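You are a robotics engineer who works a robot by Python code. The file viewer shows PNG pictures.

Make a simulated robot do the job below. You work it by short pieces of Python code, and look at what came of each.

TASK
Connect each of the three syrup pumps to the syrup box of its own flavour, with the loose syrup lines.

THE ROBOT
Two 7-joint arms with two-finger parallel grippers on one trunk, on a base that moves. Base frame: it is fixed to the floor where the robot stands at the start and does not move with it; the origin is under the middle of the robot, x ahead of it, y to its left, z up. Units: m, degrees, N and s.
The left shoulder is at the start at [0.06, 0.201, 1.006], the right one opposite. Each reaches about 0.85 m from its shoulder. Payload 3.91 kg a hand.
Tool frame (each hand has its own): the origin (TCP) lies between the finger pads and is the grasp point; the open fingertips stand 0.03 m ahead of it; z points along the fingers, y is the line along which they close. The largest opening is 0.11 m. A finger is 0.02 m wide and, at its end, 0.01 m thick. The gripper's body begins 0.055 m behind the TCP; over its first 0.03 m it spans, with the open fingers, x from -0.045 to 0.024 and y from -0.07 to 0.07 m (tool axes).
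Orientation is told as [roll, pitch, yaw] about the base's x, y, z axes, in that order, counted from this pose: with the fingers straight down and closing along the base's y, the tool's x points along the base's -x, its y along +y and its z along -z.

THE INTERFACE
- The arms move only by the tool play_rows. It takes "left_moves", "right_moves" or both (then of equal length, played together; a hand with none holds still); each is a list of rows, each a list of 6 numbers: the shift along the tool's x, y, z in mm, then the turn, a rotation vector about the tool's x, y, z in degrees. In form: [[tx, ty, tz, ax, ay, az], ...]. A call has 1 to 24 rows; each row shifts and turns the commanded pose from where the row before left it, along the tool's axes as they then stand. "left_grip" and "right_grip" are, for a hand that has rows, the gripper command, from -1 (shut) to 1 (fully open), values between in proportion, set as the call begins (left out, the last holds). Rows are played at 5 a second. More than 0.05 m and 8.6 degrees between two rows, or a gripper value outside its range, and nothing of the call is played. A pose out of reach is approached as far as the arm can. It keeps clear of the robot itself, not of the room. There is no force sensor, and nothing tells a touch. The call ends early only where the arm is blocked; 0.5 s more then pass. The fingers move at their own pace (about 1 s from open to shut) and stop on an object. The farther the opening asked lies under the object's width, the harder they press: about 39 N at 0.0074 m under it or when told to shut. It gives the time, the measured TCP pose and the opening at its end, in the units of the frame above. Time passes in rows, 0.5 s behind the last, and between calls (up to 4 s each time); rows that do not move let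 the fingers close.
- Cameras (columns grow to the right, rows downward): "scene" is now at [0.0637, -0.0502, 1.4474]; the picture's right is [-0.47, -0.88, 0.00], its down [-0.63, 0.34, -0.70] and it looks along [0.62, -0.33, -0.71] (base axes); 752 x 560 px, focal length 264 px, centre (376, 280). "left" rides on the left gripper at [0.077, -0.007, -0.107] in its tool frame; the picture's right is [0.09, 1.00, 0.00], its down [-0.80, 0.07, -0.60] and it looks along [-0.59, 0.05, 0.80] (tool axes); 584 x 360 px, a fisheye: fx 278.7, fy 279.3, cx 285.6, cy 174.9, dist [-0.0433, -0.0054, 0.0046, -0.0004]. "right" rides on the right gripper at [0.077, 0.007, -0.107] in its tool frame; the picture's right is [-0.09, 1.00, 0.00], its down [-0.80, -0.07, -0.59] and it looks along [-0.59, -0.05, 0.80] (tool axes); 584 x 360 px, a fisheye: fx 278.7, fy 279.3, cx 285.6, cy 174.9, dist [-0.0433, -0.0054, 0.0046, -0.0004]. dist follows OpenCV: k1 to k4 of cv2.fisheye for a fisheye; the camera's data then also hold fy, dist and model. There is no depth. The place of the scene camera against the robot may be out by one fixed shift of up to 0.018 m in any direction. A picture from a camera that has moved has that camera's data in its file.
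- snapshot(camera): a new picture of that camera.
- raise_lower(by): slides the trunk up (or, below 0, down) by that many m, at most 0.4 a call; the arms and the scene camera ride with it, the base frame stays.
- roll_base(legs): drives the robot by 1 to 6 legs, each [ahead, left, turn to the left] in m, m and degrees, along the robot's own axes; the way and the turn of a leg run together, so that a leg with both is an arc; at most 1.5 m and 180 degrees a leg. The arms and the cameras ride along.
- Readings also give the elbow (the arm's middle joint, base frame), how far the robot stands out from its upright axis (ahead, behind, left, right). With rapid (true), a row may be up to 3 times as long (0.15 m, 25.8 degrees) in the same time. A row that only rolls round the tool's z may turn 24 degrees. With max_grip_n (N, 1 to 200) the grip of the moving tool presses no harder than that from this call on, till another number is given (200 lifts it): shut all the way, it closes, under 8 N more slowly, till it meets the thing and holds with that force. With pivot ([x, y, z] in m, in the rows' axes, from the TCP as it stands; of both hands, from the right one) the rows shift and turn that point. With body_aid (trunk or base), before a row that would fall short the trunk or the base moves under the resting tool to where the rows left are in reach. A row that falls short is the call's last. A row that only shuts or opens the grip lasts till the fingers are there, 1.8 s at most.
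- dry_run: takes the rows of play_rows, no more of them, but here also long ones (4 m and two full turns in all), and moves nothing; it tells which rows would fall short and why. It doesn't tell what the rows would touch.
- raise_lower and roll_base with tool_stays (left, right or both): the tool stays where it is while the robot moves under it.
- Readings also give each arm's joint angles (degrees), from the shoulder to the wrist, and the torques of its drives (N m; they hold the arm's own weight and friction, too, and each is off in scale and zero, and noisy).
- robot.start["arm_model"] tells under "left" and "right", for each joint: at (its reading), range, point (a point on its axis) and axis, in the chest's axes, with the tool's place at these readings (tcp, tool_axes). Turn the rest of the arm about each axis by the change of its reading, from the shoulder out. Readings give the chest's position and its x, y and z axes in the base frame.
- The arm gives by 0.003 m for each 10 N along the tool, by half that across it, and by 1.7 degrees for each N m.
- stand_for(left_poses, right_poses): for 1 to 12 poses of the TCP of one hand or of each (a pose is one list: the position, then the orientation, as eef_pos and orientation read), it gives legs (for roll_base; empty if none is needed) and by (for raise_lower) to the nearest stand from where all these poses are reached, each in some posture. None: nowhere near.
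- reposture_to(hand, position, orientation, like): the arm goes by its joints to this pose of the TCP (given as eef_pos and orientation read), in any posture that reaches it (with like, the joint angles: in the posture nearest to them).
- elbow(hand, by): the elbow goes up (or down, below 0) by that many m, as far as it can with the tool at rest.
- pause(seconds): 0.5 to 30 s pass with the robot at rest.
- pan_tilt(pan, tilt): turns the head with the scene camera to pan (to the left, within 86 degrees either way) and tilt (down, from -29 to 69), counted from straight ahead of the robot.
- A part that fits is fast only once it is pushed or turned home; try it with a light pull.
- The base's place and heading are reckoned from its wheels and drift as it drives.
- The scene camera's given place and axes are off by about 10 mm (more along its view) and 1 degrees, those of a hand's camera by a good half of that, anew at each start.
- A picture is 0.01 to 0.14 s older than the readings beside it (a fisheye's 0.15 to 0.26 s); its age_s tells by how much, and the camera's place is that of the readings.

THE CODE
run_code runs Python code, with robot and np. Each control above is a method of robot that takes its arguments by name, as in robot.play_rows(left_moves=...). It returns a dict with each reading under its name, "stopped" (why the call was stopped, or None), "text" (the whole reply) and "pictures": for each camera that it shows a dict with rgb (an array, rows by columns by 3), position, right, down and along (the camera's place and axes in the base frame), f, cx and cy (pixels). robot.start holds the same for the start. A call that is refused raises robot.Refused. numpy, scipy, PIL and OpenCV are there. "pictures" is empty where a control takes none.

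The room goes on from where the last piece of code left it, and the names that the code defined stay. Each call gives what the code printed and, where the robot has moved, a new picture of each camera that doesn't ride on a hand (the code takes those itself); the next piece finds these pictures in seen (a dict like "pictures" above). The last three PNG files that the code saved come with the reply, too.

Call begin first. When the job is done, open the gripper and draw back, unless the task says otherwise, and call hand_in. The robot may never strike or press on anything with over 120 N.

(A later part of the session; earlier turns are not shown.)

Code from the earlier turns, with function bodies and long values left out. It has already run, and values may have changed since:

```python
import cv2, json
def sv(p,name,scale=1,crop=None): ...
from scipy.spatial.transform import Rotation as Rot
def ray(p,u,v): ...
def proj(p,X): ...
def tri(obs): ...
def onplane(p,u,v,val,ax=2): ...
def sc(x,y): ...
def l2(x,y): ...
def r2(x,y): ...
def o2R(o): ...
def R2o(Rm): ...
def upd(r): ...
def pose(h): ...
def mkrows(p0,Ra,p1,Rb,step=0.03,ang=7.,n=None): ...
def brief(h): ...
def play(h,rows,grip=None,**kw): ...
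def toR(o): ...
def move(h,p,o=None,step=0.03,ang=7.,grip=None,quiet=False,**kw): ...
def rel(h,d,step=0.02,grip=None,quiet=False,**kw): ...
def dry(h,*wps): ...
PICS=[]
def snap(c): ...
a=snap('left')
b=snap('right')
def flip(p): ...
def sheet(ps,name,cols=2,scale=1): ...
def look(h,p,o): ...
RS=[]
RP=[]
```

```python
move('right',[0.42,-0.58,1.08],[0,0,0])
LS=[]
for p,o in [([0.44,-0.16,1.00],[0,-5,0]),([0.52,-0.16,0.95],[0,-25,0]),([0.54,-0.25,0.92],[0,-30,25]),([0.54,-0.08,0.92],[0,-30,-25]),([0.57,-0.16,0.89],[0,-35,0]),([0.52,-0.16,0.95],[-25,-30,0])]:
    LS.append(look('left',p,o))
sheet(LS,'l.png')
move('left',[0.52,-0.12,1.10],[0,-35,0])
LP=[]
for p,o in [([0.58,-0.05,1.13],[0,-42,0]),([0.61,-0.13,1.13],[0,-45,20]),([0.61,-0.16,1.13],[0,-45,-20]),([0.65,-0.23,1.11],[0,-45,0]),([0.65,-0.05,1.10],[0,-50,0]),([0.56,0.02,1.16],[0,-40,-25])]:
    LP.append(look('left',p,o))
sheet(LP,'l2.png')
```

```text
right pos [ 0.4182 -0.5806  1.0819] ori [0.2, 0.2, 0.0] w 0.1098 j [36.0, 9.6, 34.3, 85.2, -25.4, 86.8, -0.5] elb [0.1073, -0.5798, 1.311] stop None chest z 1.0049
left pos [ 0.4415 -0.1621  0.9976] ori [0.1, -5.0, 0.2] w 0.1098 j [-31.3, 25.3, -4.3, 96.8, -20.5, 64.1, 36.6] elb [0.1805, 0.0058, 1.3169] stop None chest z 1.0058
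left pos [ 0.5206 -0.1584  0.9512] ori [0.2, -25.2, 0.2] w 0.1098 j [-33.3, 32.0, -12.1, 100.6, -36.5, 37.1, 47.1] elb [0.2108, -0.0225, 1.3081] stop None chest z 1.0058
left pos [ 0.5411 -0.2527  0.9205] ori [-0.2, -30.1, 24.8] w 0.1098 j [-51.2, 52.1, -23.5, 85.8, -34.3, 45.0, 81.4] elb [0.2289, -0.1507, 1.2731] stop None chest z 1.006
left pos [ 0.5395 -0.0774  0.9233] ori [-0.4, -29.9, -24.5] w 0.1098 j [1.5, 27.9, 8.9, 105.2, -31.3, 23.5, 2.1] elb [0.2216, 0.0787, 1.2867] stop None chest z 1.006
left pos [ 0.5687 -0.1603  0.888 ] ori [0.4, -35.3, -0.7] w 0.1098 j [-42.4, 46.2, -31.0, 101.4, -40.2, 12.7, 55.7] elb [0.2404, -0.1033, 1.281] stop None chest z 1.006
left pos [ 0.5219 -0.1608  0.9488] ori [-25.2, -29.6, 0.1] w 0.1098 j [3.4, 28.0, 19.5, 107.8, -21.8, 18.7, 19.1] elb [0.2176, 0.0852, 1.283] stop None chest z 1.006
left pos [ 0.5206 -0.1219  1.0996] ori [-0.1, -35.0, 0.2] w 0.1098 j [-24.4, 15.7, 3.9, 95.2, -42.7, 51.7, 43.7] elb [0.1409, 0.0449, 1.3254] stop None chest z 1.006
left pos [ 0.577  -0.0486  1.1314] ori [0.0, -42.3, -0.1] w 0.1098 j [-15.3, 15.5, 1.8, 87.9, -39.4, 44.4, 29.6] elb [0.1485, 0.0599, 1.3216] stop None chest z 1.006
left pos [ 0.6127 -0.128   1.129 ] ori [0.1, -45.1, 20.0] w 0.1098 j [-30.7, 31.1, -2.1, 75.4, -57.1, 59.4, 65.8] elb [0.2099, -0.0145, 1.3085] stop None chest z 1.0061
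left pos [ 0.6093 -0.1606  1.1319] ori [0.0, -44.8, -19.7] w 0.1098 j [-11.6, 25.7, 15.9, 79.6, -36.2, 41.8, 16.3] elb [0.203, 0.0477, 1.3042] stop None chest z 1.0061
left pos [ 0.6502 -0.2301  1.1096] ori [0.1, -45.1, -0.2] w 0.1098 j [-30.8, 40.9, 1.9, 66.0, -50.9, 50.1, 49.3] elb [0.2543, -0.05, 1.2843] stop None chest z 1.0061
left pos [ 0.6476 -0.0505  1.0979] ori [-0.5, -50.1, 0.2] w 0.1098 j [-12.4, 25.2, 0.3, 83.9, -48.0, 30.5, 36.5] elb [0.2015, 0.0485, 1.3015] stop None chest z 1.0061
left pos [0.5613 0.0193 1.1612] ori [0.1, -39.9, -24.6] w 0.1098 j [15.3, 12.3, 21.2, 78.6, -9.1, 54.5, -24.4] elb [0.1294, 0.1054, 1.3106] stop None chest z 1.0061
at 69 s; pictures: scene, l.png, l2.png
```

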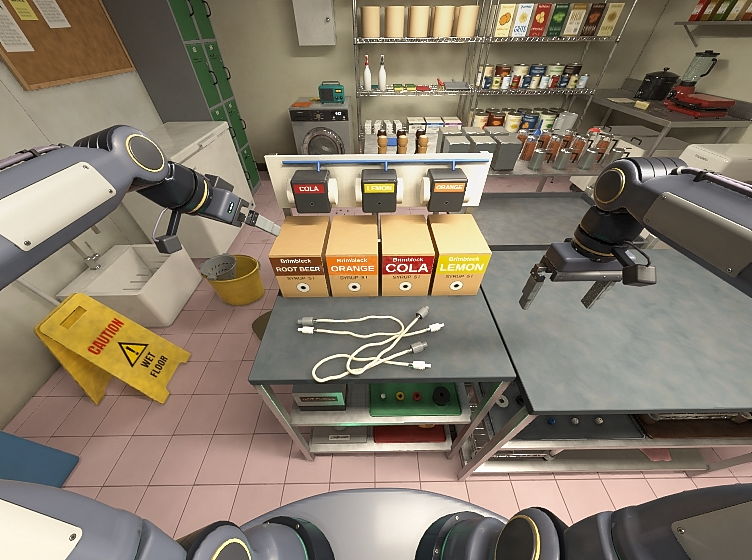

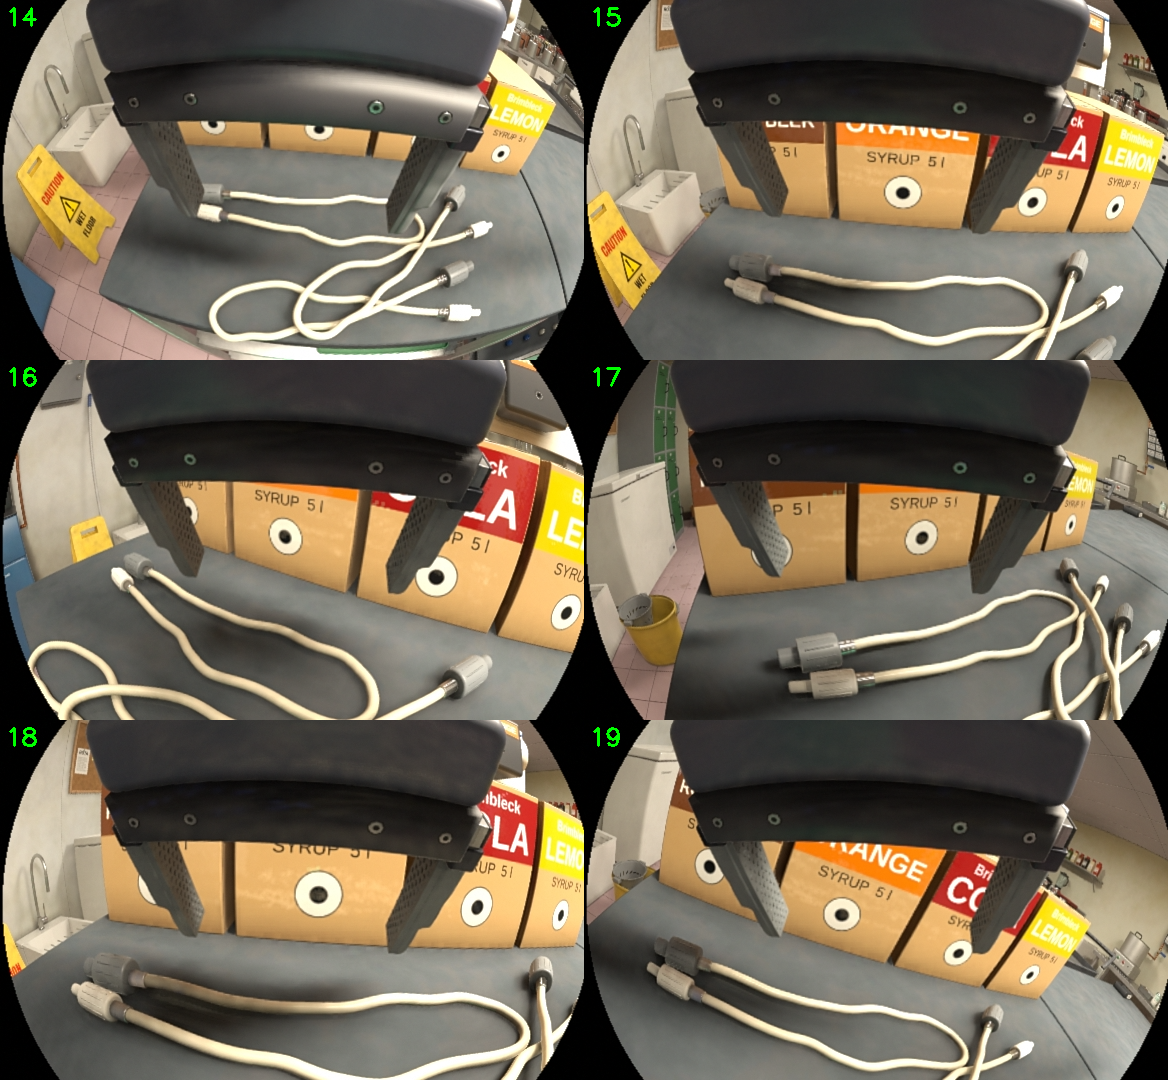

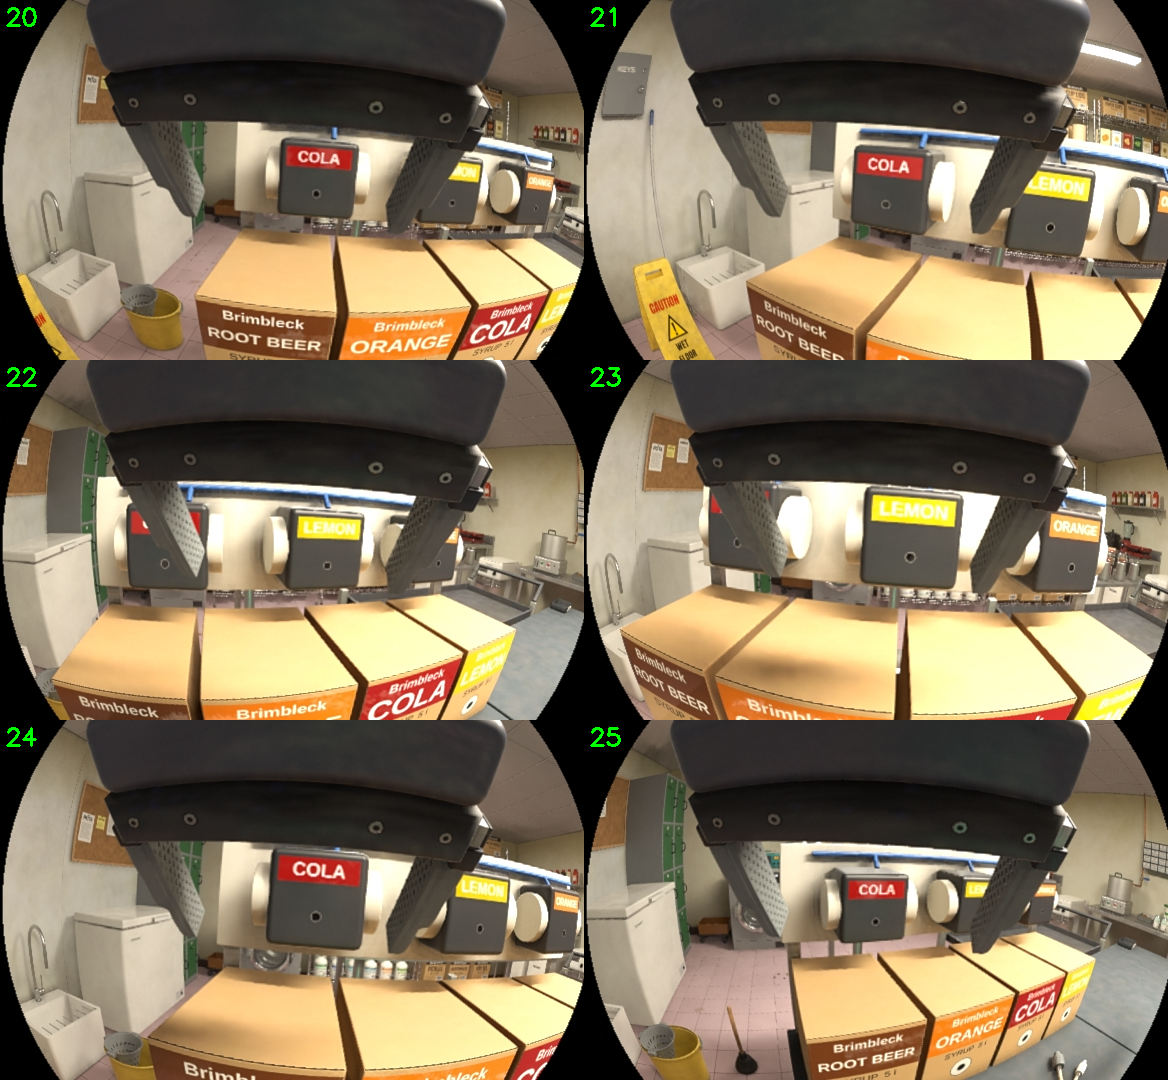

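```python
from scipy import ndimage as ndi
from scipy.optimize import least_squares
seeds={ # sheet coords
0:{},3:{'bR':(651,208),'bC':(866,196)},4:{'bR':(48,610),'bC':(334,534)},5:{'bC':(847,543)},6:{'bR':(35,917),'bC':(292,899)},
7:{'bR':(737,976),'bO':(812,956),'bC':(934,919),'bL':(1068,873)},
8:{'pO':(318,196)},9:{'pC':(614,242),'pO':(914,204)},10:{'pL':(305,570),'pO':(471,568)},11:{'pC':(724,573),'pL':(889,564),'pO':(1044,551)},12:{'pO':(324,927)},13:{'pO':(922,927),'bR':(707,1021),'bO':(754,1048)},
14:{'bL':(501,154)},15:{'bO':(903,192),'bC':(1032,202),'bL':(1115,208)},16:{'bO':(285,537),'bC':(436,576),'bL':(566,613),'pO':(539,395)},17:{'bO':(922,538),'bL':(1071,525)},18:{'bO':(318,894),'bC':(478,907),'bL':(561,915)},19:{'bO':(842,914),'bC':(958,953),'bL':(1030,974)},
20:{'pC':(316,193),'pL':(452,203)},21:{'pC':(886,204),'pL':(1051,228)},22:{'pC':(165,564),'pL':(327,566),'pO':(439,563)},23:{'pC':(738,543),'pL':(910,557),'pO':(1072,567)},24:{'pC':(316,916),'pL':(474,929)},25:{'pC':(875,922),'bO':(961,1067),'bC':(1028,1037),'bL':(1066,1014)}}
def refine_box(p,u,v,rad=32):
    im=p['rgb'].astype(float)
    x0,y0=max(int(u)-rad,0),max(int(v)-rad,0)
    c=im[y0:int(v)+rad+1,x0:int(u)+rad+1]
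    c=cv2.resize(c,None,fx=4,fy=4,interpolation=cv2.INTER_CUBIC)
    b=c[...,2]; uu,vv=(u-x0+.5)*4,(v-y0+.5)*4
    Y,X=np.mgrid[:b.shape[0],:b.shape[1]]
    d=np.hypot(X-uu,Y-vv)
    hi=np.percentile(b[d<60],90);lo=np.median(b[d>90])
    m=ndi.binary_fill_holes(b>(hi+lo)/2);lab,n=ndi.label(m);k=lab[int(vv),int(uu)]
    if k==0: return None
    cy,cx=ndi.center_of_mass(lab==k)
    return x0+(cx+.5)/4-.5,y0+(cy+.5)/4-.5
def refine_pump(p,u,v,rad=6):
    g=p['rgb'].astype(float).mean(2)
    for it in range(3):
        c=cv2.getRectSubPix(g.astype(np.float32),(2*rad+1,2*rad+1),(float(u),float(v)))
        bg=np.median(np.r_[c[0],c[-1],c[:,0],c[:,-1]])
        w=np.clip(bg*0.8-c,0,None)
        if w.sum()<=0: return None
        cy,cx=ndi.center_of_mass(w);u+=cx-rad;v+=cy-rad
    return u,v
OBS=[];tiles=[]
for i,d in seeds.items():
    for k,(x,y) in d.items():
        u,v=583-(x%584),359-(y%360)
        q=(refine_box if k[0]=='b' else refine_pump)(PICS[i],u,v)
        if q is None: print('fail',i,k);continue
        if np.hypot(q[0]-u,q[1]-v)>2: print('far',i,k,u,v,q);continue
        OBS.append((i,k,q[0],q[1]))
        t=cv2.resize(cv2.getRectSubPix(PICS[i]['rgb'],(25,25),(float(q[0]),float(q[1]))),None,fx=5,fy=5,interpolation=cv2.INTER_CUBIC)
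        cv2.drawMarker(t,(62,62),(255,0,0),cv2.MARKER_CROSS,8);cv2.putText(t,f'{i}{k}',(2,12),0,.45,(0,255,0),1);tiles.append(t)
while len(tiles)%10: tiles.append(np.zeros_like(tiles[0]))
sv(np.vstack([np.hstack(tiles[i:i+10]) for i in range(0,len(tiles),10)]),'t.png')
def corr(p,c,e=None):
    M=np.stack([p['right'],p['down'],p['along']],1)
    U,_,Vt=np.linalg.svd(M);M=U@Vt
    q=dict(p);pos=p['position']+M@c[:3];M2=M@Rot.from_rotvec(c[3:6]).as_matrix()
    if e is not None: pos=pos+e[:3];M2=Rot.from_rotvec(e[3:]).as_matrix()@M2
    q['position']=pos;q['right'],q['down'],q['along']=M2.T;return q
def BA(OBS,sig=0.4):
    names=sorted({o[1] for o in OBS});ids=sorted({o[0] for o in OBS})
    X0=np.array([tri([(PICS[i],u,v) for i,k,u,v in OBS if k==n])[0] for n in names])
    def unpack(x): return {'left':x[:6],'right':x[6:12]},x[12:12+6*len(ids)].reshape(-1,6),x[12+6*len(ids):].reshape(-1,3)
    def f(x):
        C,E,X=unpack(x);P={i:corr(PICS[i],C[PICS[i]['cam']],E[j]) for j,i in enumerate(ids)}
        r=[(proj(P[i],X[names.index(k)])-[u,v])/sig for i,k,u,v in OBS]
        pr=np.r_[[.005]*3,[.012]*3]
        return np.r_[np.ravel(r),x[:6]/pr,x[6:12]/pr,(E/np.r_[[.0008]*3,[.002]*3]).ravel()]
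    res=least_squares(f,np.r_[np.zeros(12+6*len(ids)),X0.ravel()],loss='soft_l1',x_scale=0.001)
    C,E,X=unpack(res.x);cov=np.linalg.inv(res.jac.T@res.jac);sd=np.sqrt(np.diag(cov))
    print('rms',np.sqrt(np.mean(res.fun[:2*len(OBS)]**2))*sig,'E rms',E.std(0))
    for h,s0 in(('left',0),('right',6)): print(h,C[h][:3]*1000,np.degrees(C[h][3:]),'sd',sd[s0:s0+3]*1000,np.degrees(sd[s0+3:s0+6]))
    for n,x,sx in zip(names,X,sd[-3*len(names):].reshape(-1,3)): print(n,x,sx*1000)
    return C,dict(zip(names,X)),dict(zip(ids,E))
CAL,PT,EE=BA(OBS)
```

```text
far 13 bR 460 58 (np.float64(474.82845247766045), np.float64(73.31504874086109))
far 24 pL 109 150 (np.float64(103.43733335732755), np.float64(150.77931224854234))
far 25 bC 139 42 (np.float64(142.4627378435518), np.float64(41.82359936575053))
rms 0.1544551665967897 E rms [0.0003 0.0003 0.0004 0.0004 0.0007 0.0005]
left [-1.5795 -2.141  -3.1285] [-0.0336 -0.2243 -0.1029] sd [1.5523 2.0863 1.2431] [0.17   0.2147 0.1433]
right [-0.8866  3.7739  3.0859] [ 0.0547  0.1468 -0.1005] sd [1.5982 2.1464 1.2386] [0.1908 0.2311 0.1503]
bC [ 0.6647 -0.3323  0.8647] [1.0948 1.2992 2.0684]
bL [ 0.6633 -0.4889  0.8643] [1.7252 1.7336 2.268 ]
bO [ 0.6647 -0.1752  0.8656] [1.0795 1.2974 2.0611]
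bR [ 0.6638 -0.0204  0.866 ] [2.4731 2.4565 2.5116]
pC [ 0.7837 -0.064   1.0787] [1.4425 1.3122 2.086 ]
pL [ 0.7837 -0.2542  1.0786] [1.7421 1.2904 2.054 ]
pO [ 0.7817 -0.4447  1.0786] [1.4433 1.3672 2.0225]
at 69 s; pictures: t.png
```

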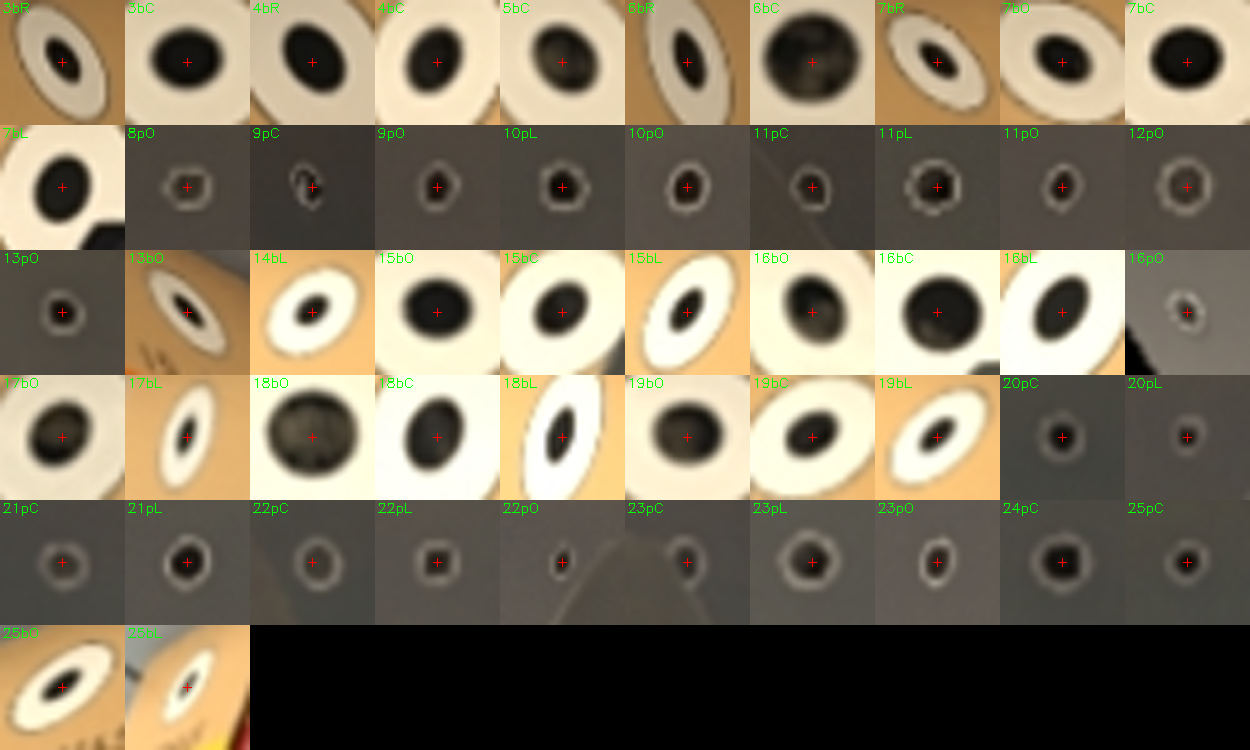

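```python
def cp(p):
    if isinstance(p,(int,np.integer)): p=PICS[p]
    if p['cam']=='scene': return p
    return corr(p,CAL[p['cam']],EE.get(p['id']))
def ortho(p,z,x0,x1,y0,y1,res=0.001):
    # top view: up = +x, right = -y
    xs=np.arange(x1,x0,-res);ys=np.arange(y1,y0,-res)
    Y,X=np.meshgrid(ys,xs);P=np.stack([X.ravel(),Y.ravel(),np.full(X.size,z)],1)
    uv=proj(cp(p),P).astype(np.float32)
    return cv2.remap(cp(p)['rgb'],uv[:,0].reshape(X.shape),uv[:,1].reshape(X.shape),cv2.INTER_CUBIC)
def zoom(p,X,half=40,k=5):
    p=cp(p);u,v=proj(p,X)
    t=cv2.getRectSubPix(p['rgb'],(2*half+1,2*half+1),(float(u),float(v)))
    return cv2.resize(np.ascontiguousarray(t[::-1,::-1]) if p['cam']!='scene' else t,None,fx=k,fy=k,interpolation=cv2.INTER_CUBIC)
def F(i,x,y): return (cp(i),583-(x%584),359-(y%360))
print('whiteB tip',tri([F(3,990,294),F(5,903,683),F(6,478,1011),F(7,1069,994),F(2,387,215)]))
print('greyB tip',tri([F(3,935,247),F(5,884,613),F(6,390,959),F(7,1008,957),F(16,491,661)]))
print('box corners',tri([F(3,803,228),F(6,215,948),F(4,280,587)]),tri([F(3,932,222),F(6,376,941),F(5,915,589),F(16,487,632)]))
sv(np.vstack([np.hstack([cv2.resize(flip(PICS[5])[235:350,215:335],None,fx=5,fy=5,interpolation=cv2.INTER_CUBIC),cv2.resize(flip(PICS[17])[250:365-5,180:300],(600,575),interpolation=cv2.INTER_CUBIC)])]),'t.png')
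```

```text
whiteB tip (array([ 0.5411, -0.4292,  0.8287]), [array([ 2.3, -1.8]), array([2.7, 0.2]), array([ 4.9, -0.7]), array([ 1.1, -2.1]), array([-6.1,  2. ])])
greyB tip (array([ 0.6023, -0.3948,  0.8366]), [array([-0.5, -1.6]), array([0.8, 2. ]), array([-0.3, -0.3]), array([-2.1,  0.8]), array([1.8, 0.7])])
box corners (array([ 0.6598, -0.2596,  0.8266]), [array([-3. , -2.3]), array([3.4, 0.4]), array([1.1, 2.2])]) (array([ 0.6647, -0.4056,  0.8207]), [array([ 0.6, -0.7]), array([1. , 1.5]), array([-0.4, -0.8]), array([-0.9, -0.2])])
at 69 s; pictures: t.png
```

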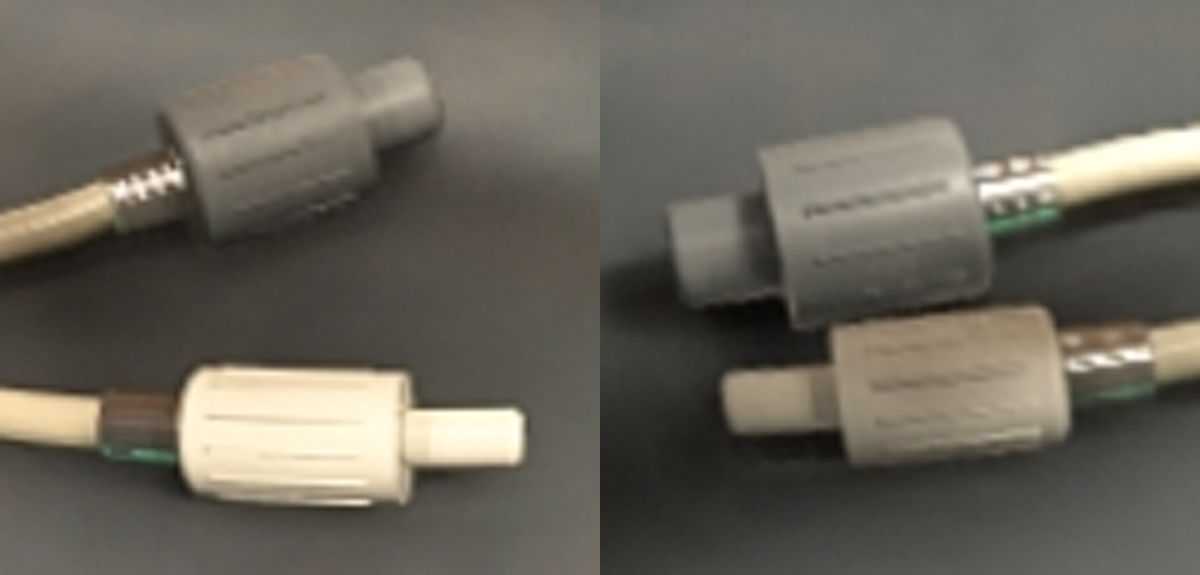

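```python
def grid(im,x1,y1,res,stepm=0.05):
    im=im.copy()
    for x in np.arange(np.floor(x1/stepm)*stepm,0,-stepm):
        r=int(round((x1-x)/res))
        if r<im.shape[0]: cv2.line(im,(0,r),(12,r),(0,255,255),1);cv2.putText(im,f'{x:.2f}',(14,r+4),0,.4,(0,255,255),1)
    for y in np.arange(np.floor(y1/stepm)*stepm,-1,-stepm):
        c=int(round((y1-y)/res))
        if c<im.shape[1]: cv2.line(im,(c,0),(c,12),(0,255,255),1);cv2.putText(im,f'{y:.2f}',(c-18,24),0,.4,(0,255,255),1)
    return im
# height by correlation
def ncc(a,b):
    a=a-cv2.GaussianBlur(a,(0,0),8);b=b-cv2.GaussianBlur(b,(0,0),8);return (a*b).sum()/np.sqrt((a*a).sum()*(b*b).sum())
for (i,j,box) in [(2,15,(0.50,0.585,-0.30,-0.15)),(3,7,(0.50,0.585,-0.30,-0.10)),(6,18,(0.54,0.6,-0.31,-0.2)),(2,14,(0.39,0.50,-0.3,-0.1)),(2,3,(0.50,0.585,-0.30,-0.15))]:
    zs=np.arange(0.80,0.85,0.001);sc_=[ncc(ortho(i,z,*box).mean(2),ortho(j,z,*box).mean(2)) for z in zs];print(i,j,zs[np.argmax(sc_)],max(sc_))
sv(grid(ortho(2,0.827,0.35,0.68,-0.52,0.05,0.0005),0.68,0.05,0.0005),'t.png')
sv(grid(ortho(14,0.827,0.35,0.68,-0.52,0.05,0.0005),0.68,0.05,0.0005),'t2.png')
```

```text
2 15 0.8260000000000001 0.7893870295800531
3 7 0.8290000000000001 0.8964967018009387
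6 18 0.8260000000000001 0.7969511396493284
2 14 0.8330000000000001 0.847158496333552
2 3 0.8220000000000001 0.8140104407498698
at 69 s; pictures: t.png, t2.png
```

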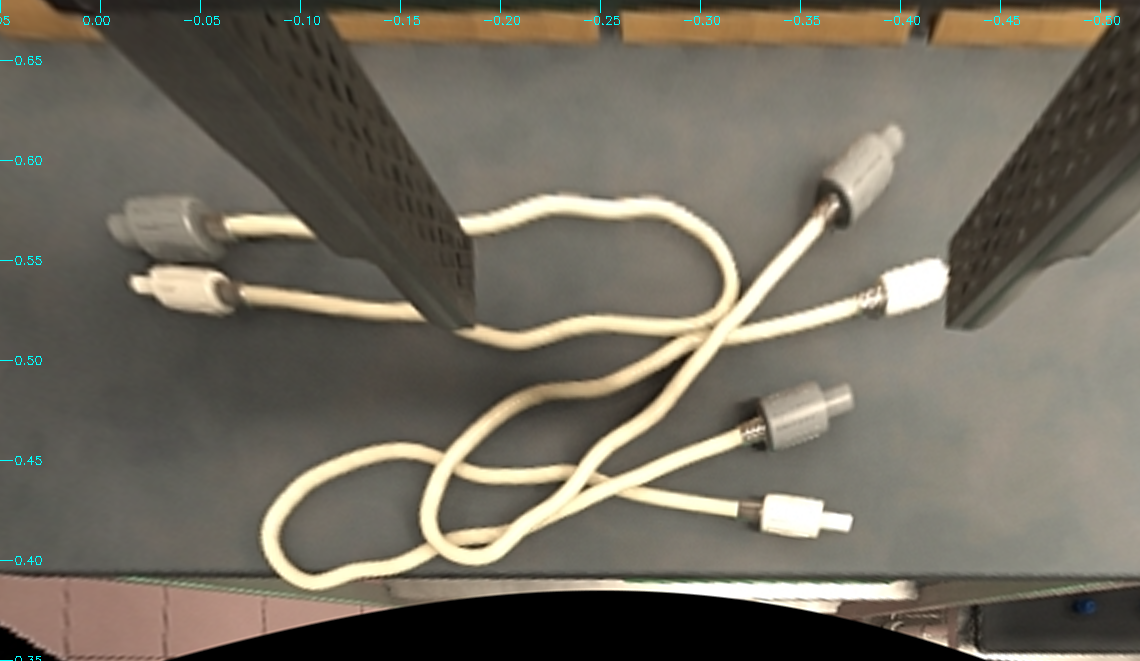

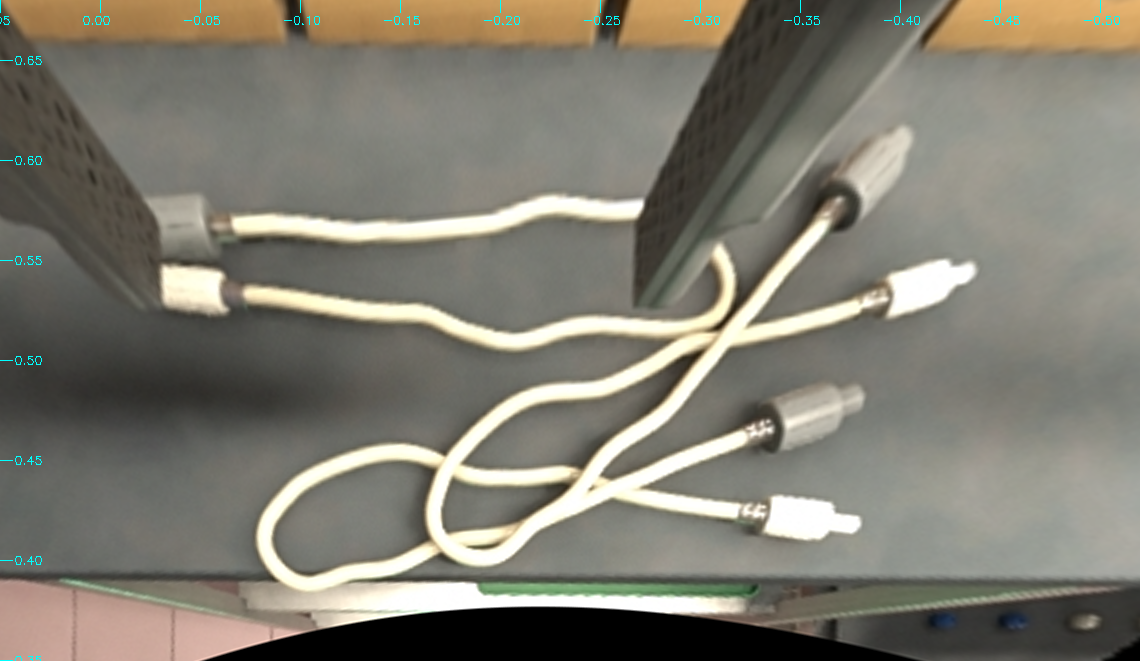

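```python
def sf(l=None,r=None):
    a={}
    if l:a['left_poses']=l
    if r:a['right_poses']=r
    try: print(robot.stand_for(**a)['text'])
    except Exception as e: print('err',e)
sf(r=[[0.757,-0.254,1.10,0,-30,0]])
sf(r=[[0.757,-0.445,1.10,0,-30,0]])
sf(l=[[0.757,-0.064,1.10,0,-30,0]])
sf(r=[[0.638,-0.489,0.885,0,-30,0],[0.58,-0.37,0.855,0,-30,-40],[0.535,-0.40,0.855,0,-30,-72]])
sf(l=[[0.568,-0.045,0.855,0,-30,90]])
sc0=seen['scene']
for z in (0.2,0.3,0.4,0.5): print(z,onplane(sc0,376,489,z))
print('box top',tri([F(8,441,296),F(9,1040,276),F(11,1146,634),F(12,477,1039),F(13,1002,1044)]))

SH={'w':dict(rb=.0095,lb=.030,rn=.004,ln=.014),'g':dict(rb=.0135,lb=.028,rn=.0068,ln=.013)}
def frame(d):
    d=d/np.linalg.norm(d);a=np.cross([0,0,1.],d) if abs(d[2])<.95 else np.cross([1.,0,0],d);a/=np.linalg.norm(a);return np.stack([d,a,np.cross(d,a)],1)
def parts(sh): return [(-sh['lb']/2,sh['lb']/2,sh['rb']),(sh['lb']/2,sh['lb']/2+sh['ln'],sh['rn'])]
def contour(p,c,d,sh):
    # returns list of (part,t in 0..1,angle), 2d pts, normals
    M=frame(d);hulls=[];out=[]
    an=np.linspace(0,2*np.pi,72,endpoint=False)
    for s0,s1,r in parts(sh):
        prm=np.array([(t,a) for t in(0,1) for a in an])
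        X=c+np.stack([s0+(s1-s0)*prm[:,0],r*np.cos(prm[:,1]),r*np.sin(prm[:,1])],1)@M.T
        uv=proj(p,X).astype(np.float32);idx=cv2.convexHull(uv,returnPoints=False).ravel();hulls.append((uv,idx,prm))
    for k,(uv,idx,prm) in enumerate(hulls):
        cen=uv.mean(0);oth=hulls[1-k][0][hulls[1-k][1]];acc=0
        for i,j in zip(idx,np.roll(idx,-1)):
            e=uv[j]-uv[i];Ln=np.linalg.norm(e)
            if Ln<1e-6: continue
            n=np.array([e[1],-e[0]])/Ln
            if n@(uv[i]-cen)<0:n=-n
            while acc<Ln:
                f=acc/Ln;q=uv[i]+e*f;acc+=1.5
                if cv2.pointPolygonTest(oth,(float(q[0]),float(q[1])),True)>-1.5: continue
                da=(prm[j,1]-prm[i,1]+np.pi)%(2*np.pi)-np.pi
                out.append((k,prm[i,0]+f*(prm[j,0]-prm[i,0]),prm[i,1]+f*da,q[0],q[1],n[0],n[1]))
            acc-=Ln
    return np.array(out)
def modelpts(con,c,d,sh):
    P=np.array(parts(sh))[con[:,0].astype(int)]
    return c+np.stack([P[:,0]+(P[:,1]-P[:,0])*con[:,1],P[:,2]*np.cos(con[:,2]),P[:,2]*np.sin(con[:,2])],1)@frame(d).T
def edges(p,con,rng):
    ts=np.arange(-rng-1,rng+1.01,0.25);im=p['rgb'].astype(np.float32)
    U=(con[:,3:4]+con[:,5:6]*ts).astype(np.float32);V=(con[:,4:5]+con[:,6:7]*ts).astype(np.float32)
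    pr=cv2.remap(im,U,V,cv2.INTER_CUBIC)
    g=np.linalg.norm(pr[:,8:]-pr[:,:-8],axis=2);tt=ts[4:-4]
    k=np.argmax(g*np.exp(-.5*(tt/(rng*1.0))**2),1)
    w=np.clip(g[np.arange(len(k)),k]/25,0,1)*((k>0)&(k<len(tt)-1))
    return con[:,3:5]+con[:,5:7]*tt[k][:,None],w
def dirv(yaw,pit=0): y,q=np.radians([yaw,pit]);return np.array([np.cos(y)*np.cos(q),np.sin(y)*np.cos(q),np.sin(q)])
def angs(d): return np.degrees([np.arctan2(d[1],d[0]),np.arcsin(d[2]/np.linalg.norm(d))])
def fitplug(ps,c,d,sh,shape=False,rngs=(4,3,2.5,2,1.5,1.5),prior=None,keep=None):
    c=np.array(c,float);a=angs(d);sh=dict(sh);keys=['rb','lb','rn','ln'];c0=c.copy();a0=a.copy()
    for rng in rngs:
        D=[]
        for n,p in enumerate(ps):
            con=contour(p,c,dirv(*a),sh)
            if keep is not None: con=con[keep(n,p,con,modelpts(con,c,dirv(*a),sh))]
            if len(con)<2: continue
            e,w=edges(p,con,rng);D.append((p,con,e,w))
        def f(x):
            s=dict(zip(keys,x[5:]/1000)) if shape else sh
            r=[((proj(p,modelpts(con,x[:3]/1000,dirv(*x[3:5]),s))-e)*con[:,5:7]).sum(1)*w for p,con,e,w in D]
            if prior is not None: r.append((x[:5]-np.r_[c0*1000,a0])/np.array(prior))
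            return np.concatenate(r)
        x=np.r_[c*1000,a,[sh[k]*1000 for k in keys] if shape else []]
        res=least_squares(f,x,loss='cauchy',f_scale=0.6);x=res.x
        c=x[:3]/1000;a=x[3:5]
        if shape: sh=dict(zip(keys,x[5:]/1000))
    print('c',c,'yaw,pitch',a,'rms',np.sqrt(np.mean(res.fun**2)).round(2),{k:round(v*1000,1) for k,v in sh.items()} if shape else '')
    return c,dirv(*a),sh
def tile(p,X,items=(),pts=(),half=40,k=5):
    u,v=proj(p,X);t=cv2.getRectSubPix(p['rgb'],(2*half+1,2*half+1),(float(u),float(v)))
    t=cv2.resize(t,None,fx=k,fy=k,interpolation=cv2.INTER_CUBIC)
    T=lambda q:(int(round((q[0]-u+half+.5)*k-.5)),int(round((q[1]-v+half+.5)*k-.5)))
    for c,d,sh in items:
        for q in contour(p,c,d,sh): cv2.circle(t,T(q[3:5]),1,(255,0,0),-1)
    for Y in pts: cv2.drawMarker(t,T(proj(p,Y)),(0,255,0),cv2.MARKER_CROSS,9)
    if p['cam']!='scene': t=np.ascontiguousarray(t[::-1,::-1])
    cv2.putText(t,str(p['id']),(3,14),0,.5,(0,255,255),1);return t
def tiles_(ts,name,cols=3):
    ts=list(ts)
    while len(ts)%cols: ts.append(np.zeros_like(ts[0]))
    sv(np.vstack([np.hstack(ts[i:i+cols]) for i in range(0,len(ts),cols)]),name)
ps=[cp(i) for i in (1,3,5,6,7,16)]
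gB=fitplug(ps,[0.587,-0.378,0.8345],dirv(-40),SH['g'],shape=True)
tiles_([tile(p,gB[0],[gB]) for p in ps],'t.png')
ps=[cp(i) for i in (1,3,5,6,7,4)]
wB=fitplug(ps,[0.536,-0.404,0.8305],dirv(-72),SH['w'],shape=True)
tiles_([tile(p,wB[0],[wB]) for p in ps],'t2.png')
```

```text
legs: [[0.075, 0.0, 0.0], [0.0, 0.0, 15.0]]
by: 0.1
legs: [[0.075, 0.0, 0.0], [0.0, 0.0, 15.0]]
by: 0.1
legs: [[0.075, 0.0, 0.0], [0.0, 0.0, -15.0]]
by: 0.1
legs: []
by: 0.0
legs: []
by: 0.0
0.2 [ 0.2196 -0.2306  0.2   ]
0.3 [ 0.2083 -0.2307  0.3   ]
0.4 [ 0.1969 -0.2307  0.4   ]
0.5 [ 0.1855 -0.2307  0.5   ]
box top (array([ 0.664 , -0.5604,  0.988 ]), [array([0.1, 0.7]), array([-0.5, -0.4]), array([0.8, 2. ]), array([0.6, 3.2]), array([ 1.1, -5.6])])
c [ 0.5826 -0.3757  0.8346] yaw,pitch [-41.4092  -1.2165] rms 0.44 {'rb': np.float64(11.6), 'lb': np.float64(24.1), 'rn': np.float64(6.0), 'ln': np.float64(14.8)}
c [ 0.5338 -0.4045  0.8284] yaw,pitch [-73.6466   3.6507] rms 0.47 {'rb': np.float64(9.3), 'lb': np.float64(24.5), 'rn': np.float64(3.7), 'ln': np.float64(14.9)}
at 69 s; pictures: scene, t.png, t2.png
```

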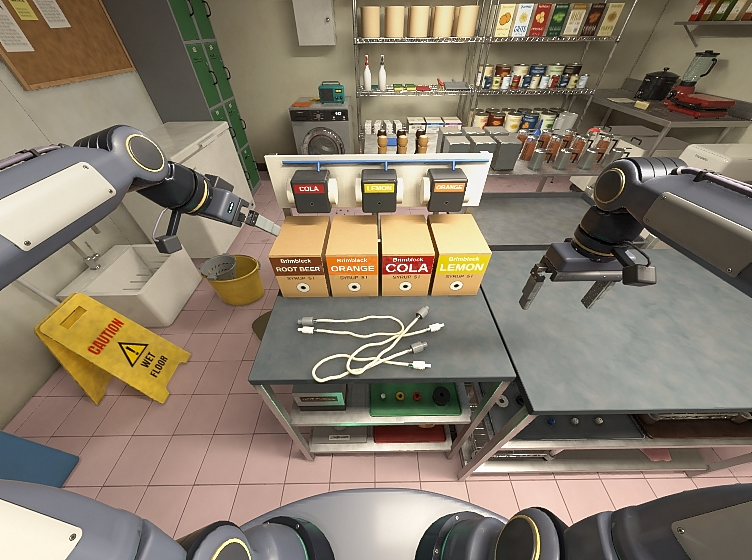

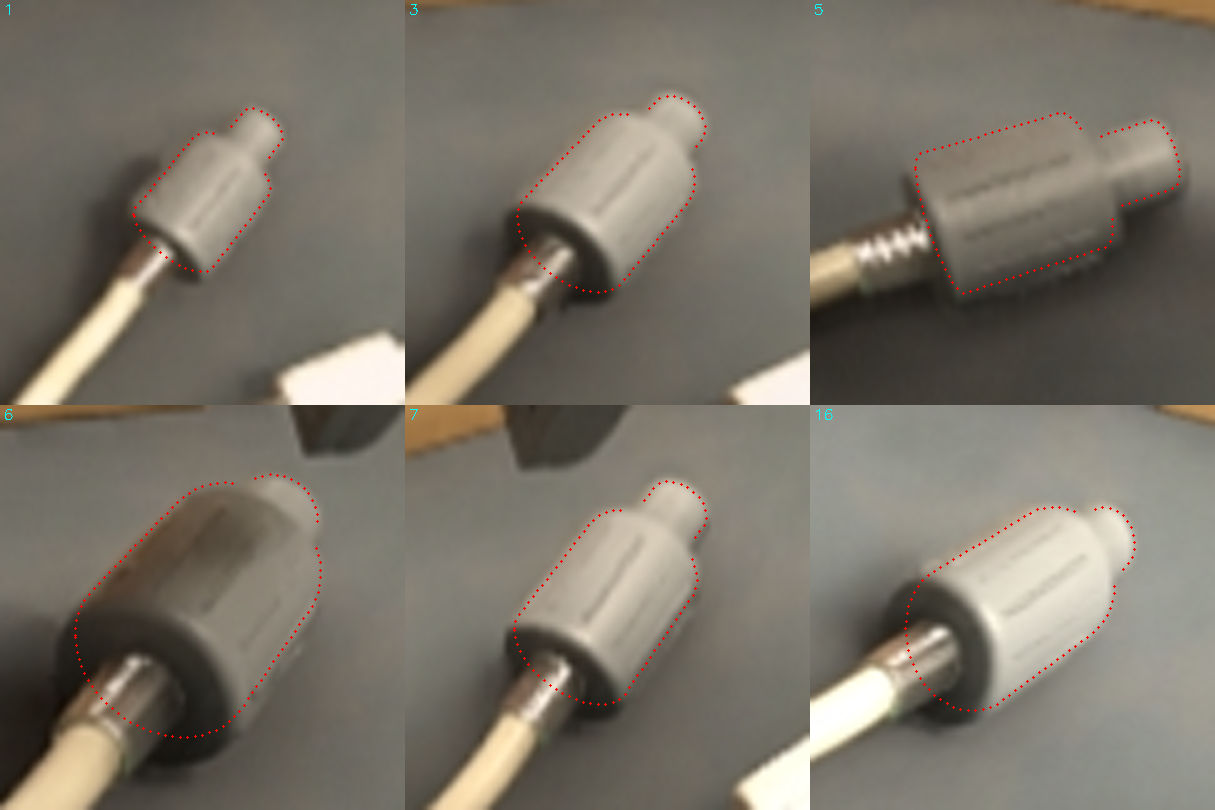

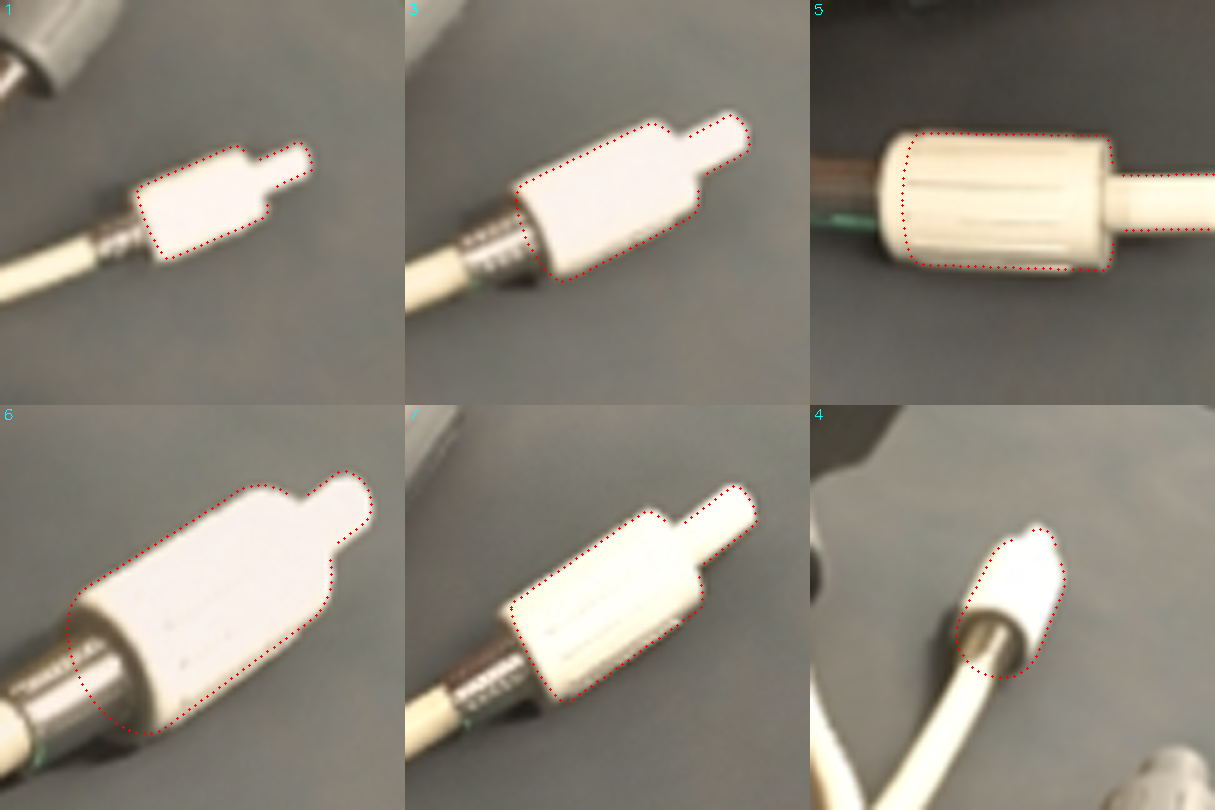

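```python
SH={'w':dict(rb=.0094,lb=.028,rn=.0037,ln=.0147),'g':dict(rb=.0128,lb=.028,rn=.0062,ln=.0143)}
move('left',[0.42,0.10,1.05],[0,-20,0])
upd(robot.raise_lower(by=0.10))
r=upd(robot.roll_base(legs=[[0.08,0,0]]));print(r['text'])
dry('right',([0.58,-0.37,0.95],[0,-30,-40]),([0.58,-0.37,0.855],[0,-30,-40]),([0.55,-0.52,0.95],[0,-30,-40]),([0.638,-0.489,0.885],[0,-30,0]),([0.535,-0.40,0.855],[0,-30,-72]),([0.6,-0.45,1.1],[0,-30,0]),([0.757,-0.254,1.10],[0,-30,0]))
```

```text
left pos [0.4204 0.1003 1.0514] ori [0.1, -19.7, -0.3] w 0.1098 j [20.7, -2.3, 12.2, 105.1, -18.5, 55.2, -4.6] elb [0.0459, 0.0829, 1.3267] stop None chest z 1.0072
time: 74.6
left_eef_pos: [0.5015, 0.1026, 1.1521]
left_orientation: [0.1, -19.8, -0.2]
left_grip_width: 0.1098
left_joint angles: [23.5, -2.4, 15.0, 105.1, -18.3, 55.1, -4.8]
left_joint torques: [-1.64, -6.84, 1.84, -6.36, -0.1, -0.51, 0.13]
left_elbow: [0.1304, 0.0843, 1.4256]
right_eef_pos: [0.5016, -0.5781, 1.1828]
right_orientation: [0.1, 0.4, 0.0]
right_grip_width: 0.1098
right_joint angles: [38.4, 9.9, 37.4, 85.2, -26.0, 87.0, 0.0]
right_joint torques: [-2.81, -10.43, 2.78, -6.39, -0.08, -0.02, -0.03]
right_elbow: [0.188, -0.5808, 1.4047]
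trunk travel left (down, up): [-0.55, 0.04]
robot x, y, heading: [0.0831, -0.2297, 0.0]
stands out: [0.463, 0.287, 0.402, 0.419]
chest position: [0.0854, -0.2298, 1.1063]
chest axes: [[1.0, 0.0022, -0.001], [-0.0022, 1.0, 0.0001], [0.001, -0.0001, 1.0]]
head pan, tilt: [0.0, 45.1]
every row is in reach
at 75 s; pictures: scene
```

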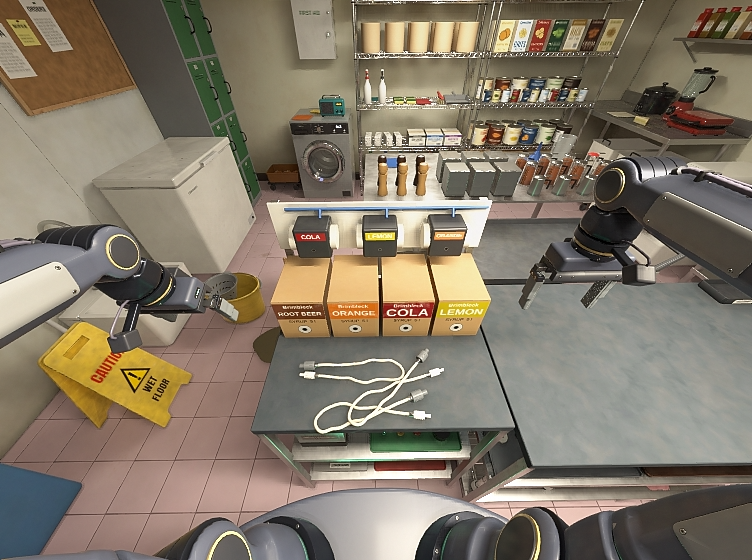

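```python
def gcmd(w): return float(np.clip(w/0.11*2-1,-1,1))
def ztool(o): return o2R(o)[:,2]
def grasp_tcp(c,yaw,tilt=30,dtip=0.006,back=0.002):
    o=[0,-tilt,yaw]
    return np.array(c)-dirv(yaw)*back-ztool(o)*(0.03-dtip),o
a=look('right',[0.53,-0.45,0.96],[0,-30,0])
pg,og=grasp_tcp([0.581,-0.3745,0.833],-41.4)
b=look('right',pg+[0,0,0.09],og)
play('right',[[0]*6],grip=gcmd(0.05))
c=look('right',pg+[0,0,0.045],og)
d=look('left',[0.52,-0.10,0.93],[0,-35,-50])
sheet([a,b,c,d],'r.png')
```

```text
right pos [ 0.5298 -0.451   0.9585] ori [0.0, -30.0, 0.1] w 0.1098 j [18.5, 24.5, 19.6, 128.3, -101.1, 24.3, 86.6] elb [0.2756, -0.58, 1.3799] stop None chest z 1.1059
right pos [ 0.5718 -0.3647  0.9459] ori [0.1, -30.3, -41.4] w 0.1098 j [-2.6, 45.5, 23.2, 109.9, -85.0, 60.6, 124.3] elb [0.3846, -0.5021, 1.333] stop None chest z 1.1068
right pos [ 0.5712 -0.3652  0.9002] ori [0.3, -29.8, -41.5] w 0.0499 j [-2.5, 51.5, 19.7, 109.8, -91.4, 57.5, 130.5] elb [0.4092, -0.4928, 1.3111] stop None chest z 1.1068
left pos [ 0.5197 -0.1013  0.9302] ori [0.1, -35.2, -50.2] w 0.1098 j [19.6, 33.6, 19.0, 125.4, -21.2, 1.4, -38.7] elb [0.3188, 0.1281, 1.3499] stop None chest z 1.1068
at 85 s; pictures: scene, r.png
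```

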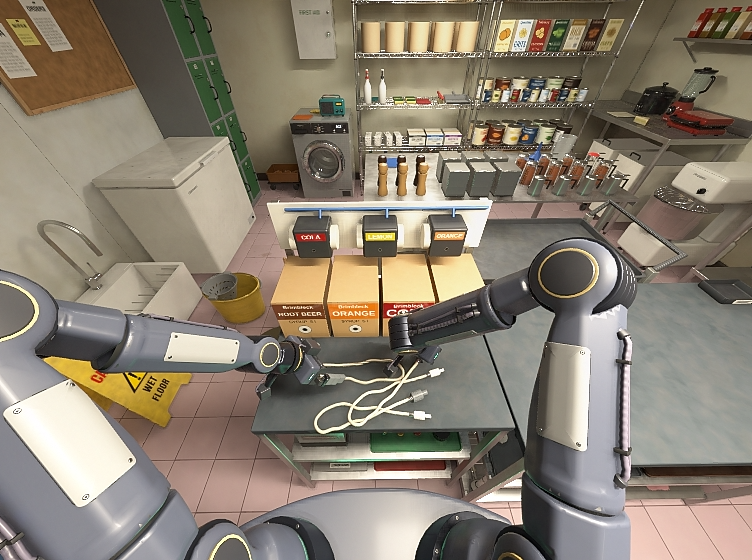

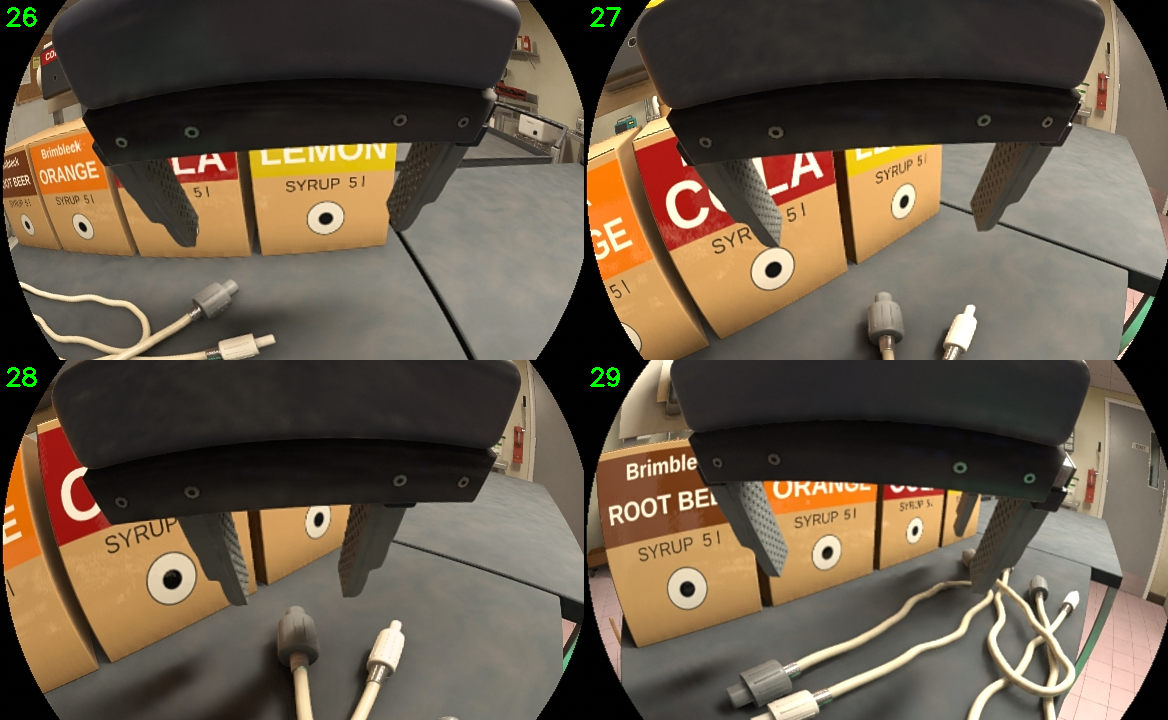

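```python
def findport(p,k,verbose=True):
    q=cp(p);u,v=proj(q,PT[k])
    if not(8<u<575 and 5<v<354): return None
    r=(refine_box if k[0]=='b' else refine_pump)(q,u,v)
    if r is None: return None
    if verbose: print(q['id'],k,'pred',np.round([u,v],1),'res',np.round(np.array(r)-[u,v],2))
    return r
NEW=[]
for i,ks in {26:['bR','bO','bL'],27:['bC','bL'],28:['bC','bL'],29:['bR','bO','bC']}.items():
    for k in ks:
        r=findport(i,k)
        if r: NEW.append((i,k,*r))
def fitshift(NEW):
    def T(x,X): return Rot.from_rotvec([0,0,x[3]]).as_matrix()@(X-[0.66,-0.3,0])+[0.66,-0.3,0]+x[:3]
    res=least_squares(lambda x:np.concatenate([proj(cp(i),T(x,PT[k]))-[u,v] for i,k,u,v in NEW]),np.zeros(4),loss='soft_l1',x_scale=0.001)
    print('shift',res.x[:3]*1000,np.degrees(res.x[3]),'res',res.fun.round(1));return lambda X:T(res.x,X)
T=fitshift(NEW)
ps=[cp(i) for i in (26,27,28)]
g=fitplug(ps,T(np.array([0.581,-0.3745,0.833])),dirv(-41.4),SH['g'],prior=(3,3,1,3,1))
tiles_([tile(p,g[0],[g]) for p in ps],'t.png')
```

```text
26 bR pred [555.5 134.4] res [0.38 0.29]
26 bO pred [500.1 133.1] res [ 0.39 -0.1 ]
26 bL pred [256.9 141.1] res [0.88 0.44]
27 bC pred [392.1  90.1] res [2.72 0.68]
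27 bL pred [262.2 157. ] res [1.7  1.21]
28 bC pred [409.7 139.6] res [2.12 1.58]
28 bL pred [263.6 198.6] res [2.01 0.19]
29 bR pred [477.4 130.5] res [2.84 0.63]
29 bO pred [339.4 167.2] res [ 1.17 -0.18]
29 bC pred [252.1 189.3] res [ 0.53 -0.29]
shift [0.9204 1.3162 0.6306] 0.11736929067749645 res [ 0.   0.2  0.1  0.8  0.6  0.6 -0.6 -0.2  0.  -0.8  0.2 -1.  -0.2  0.3 -1.3 -0.2  0.2  0.6  0.5  0.7]
c [ 0.5864 -0.3755  0.8311] yaw,pitch [-43.4712   0.129 ] rms 0.53
at 85 s; pictures: t.png
```

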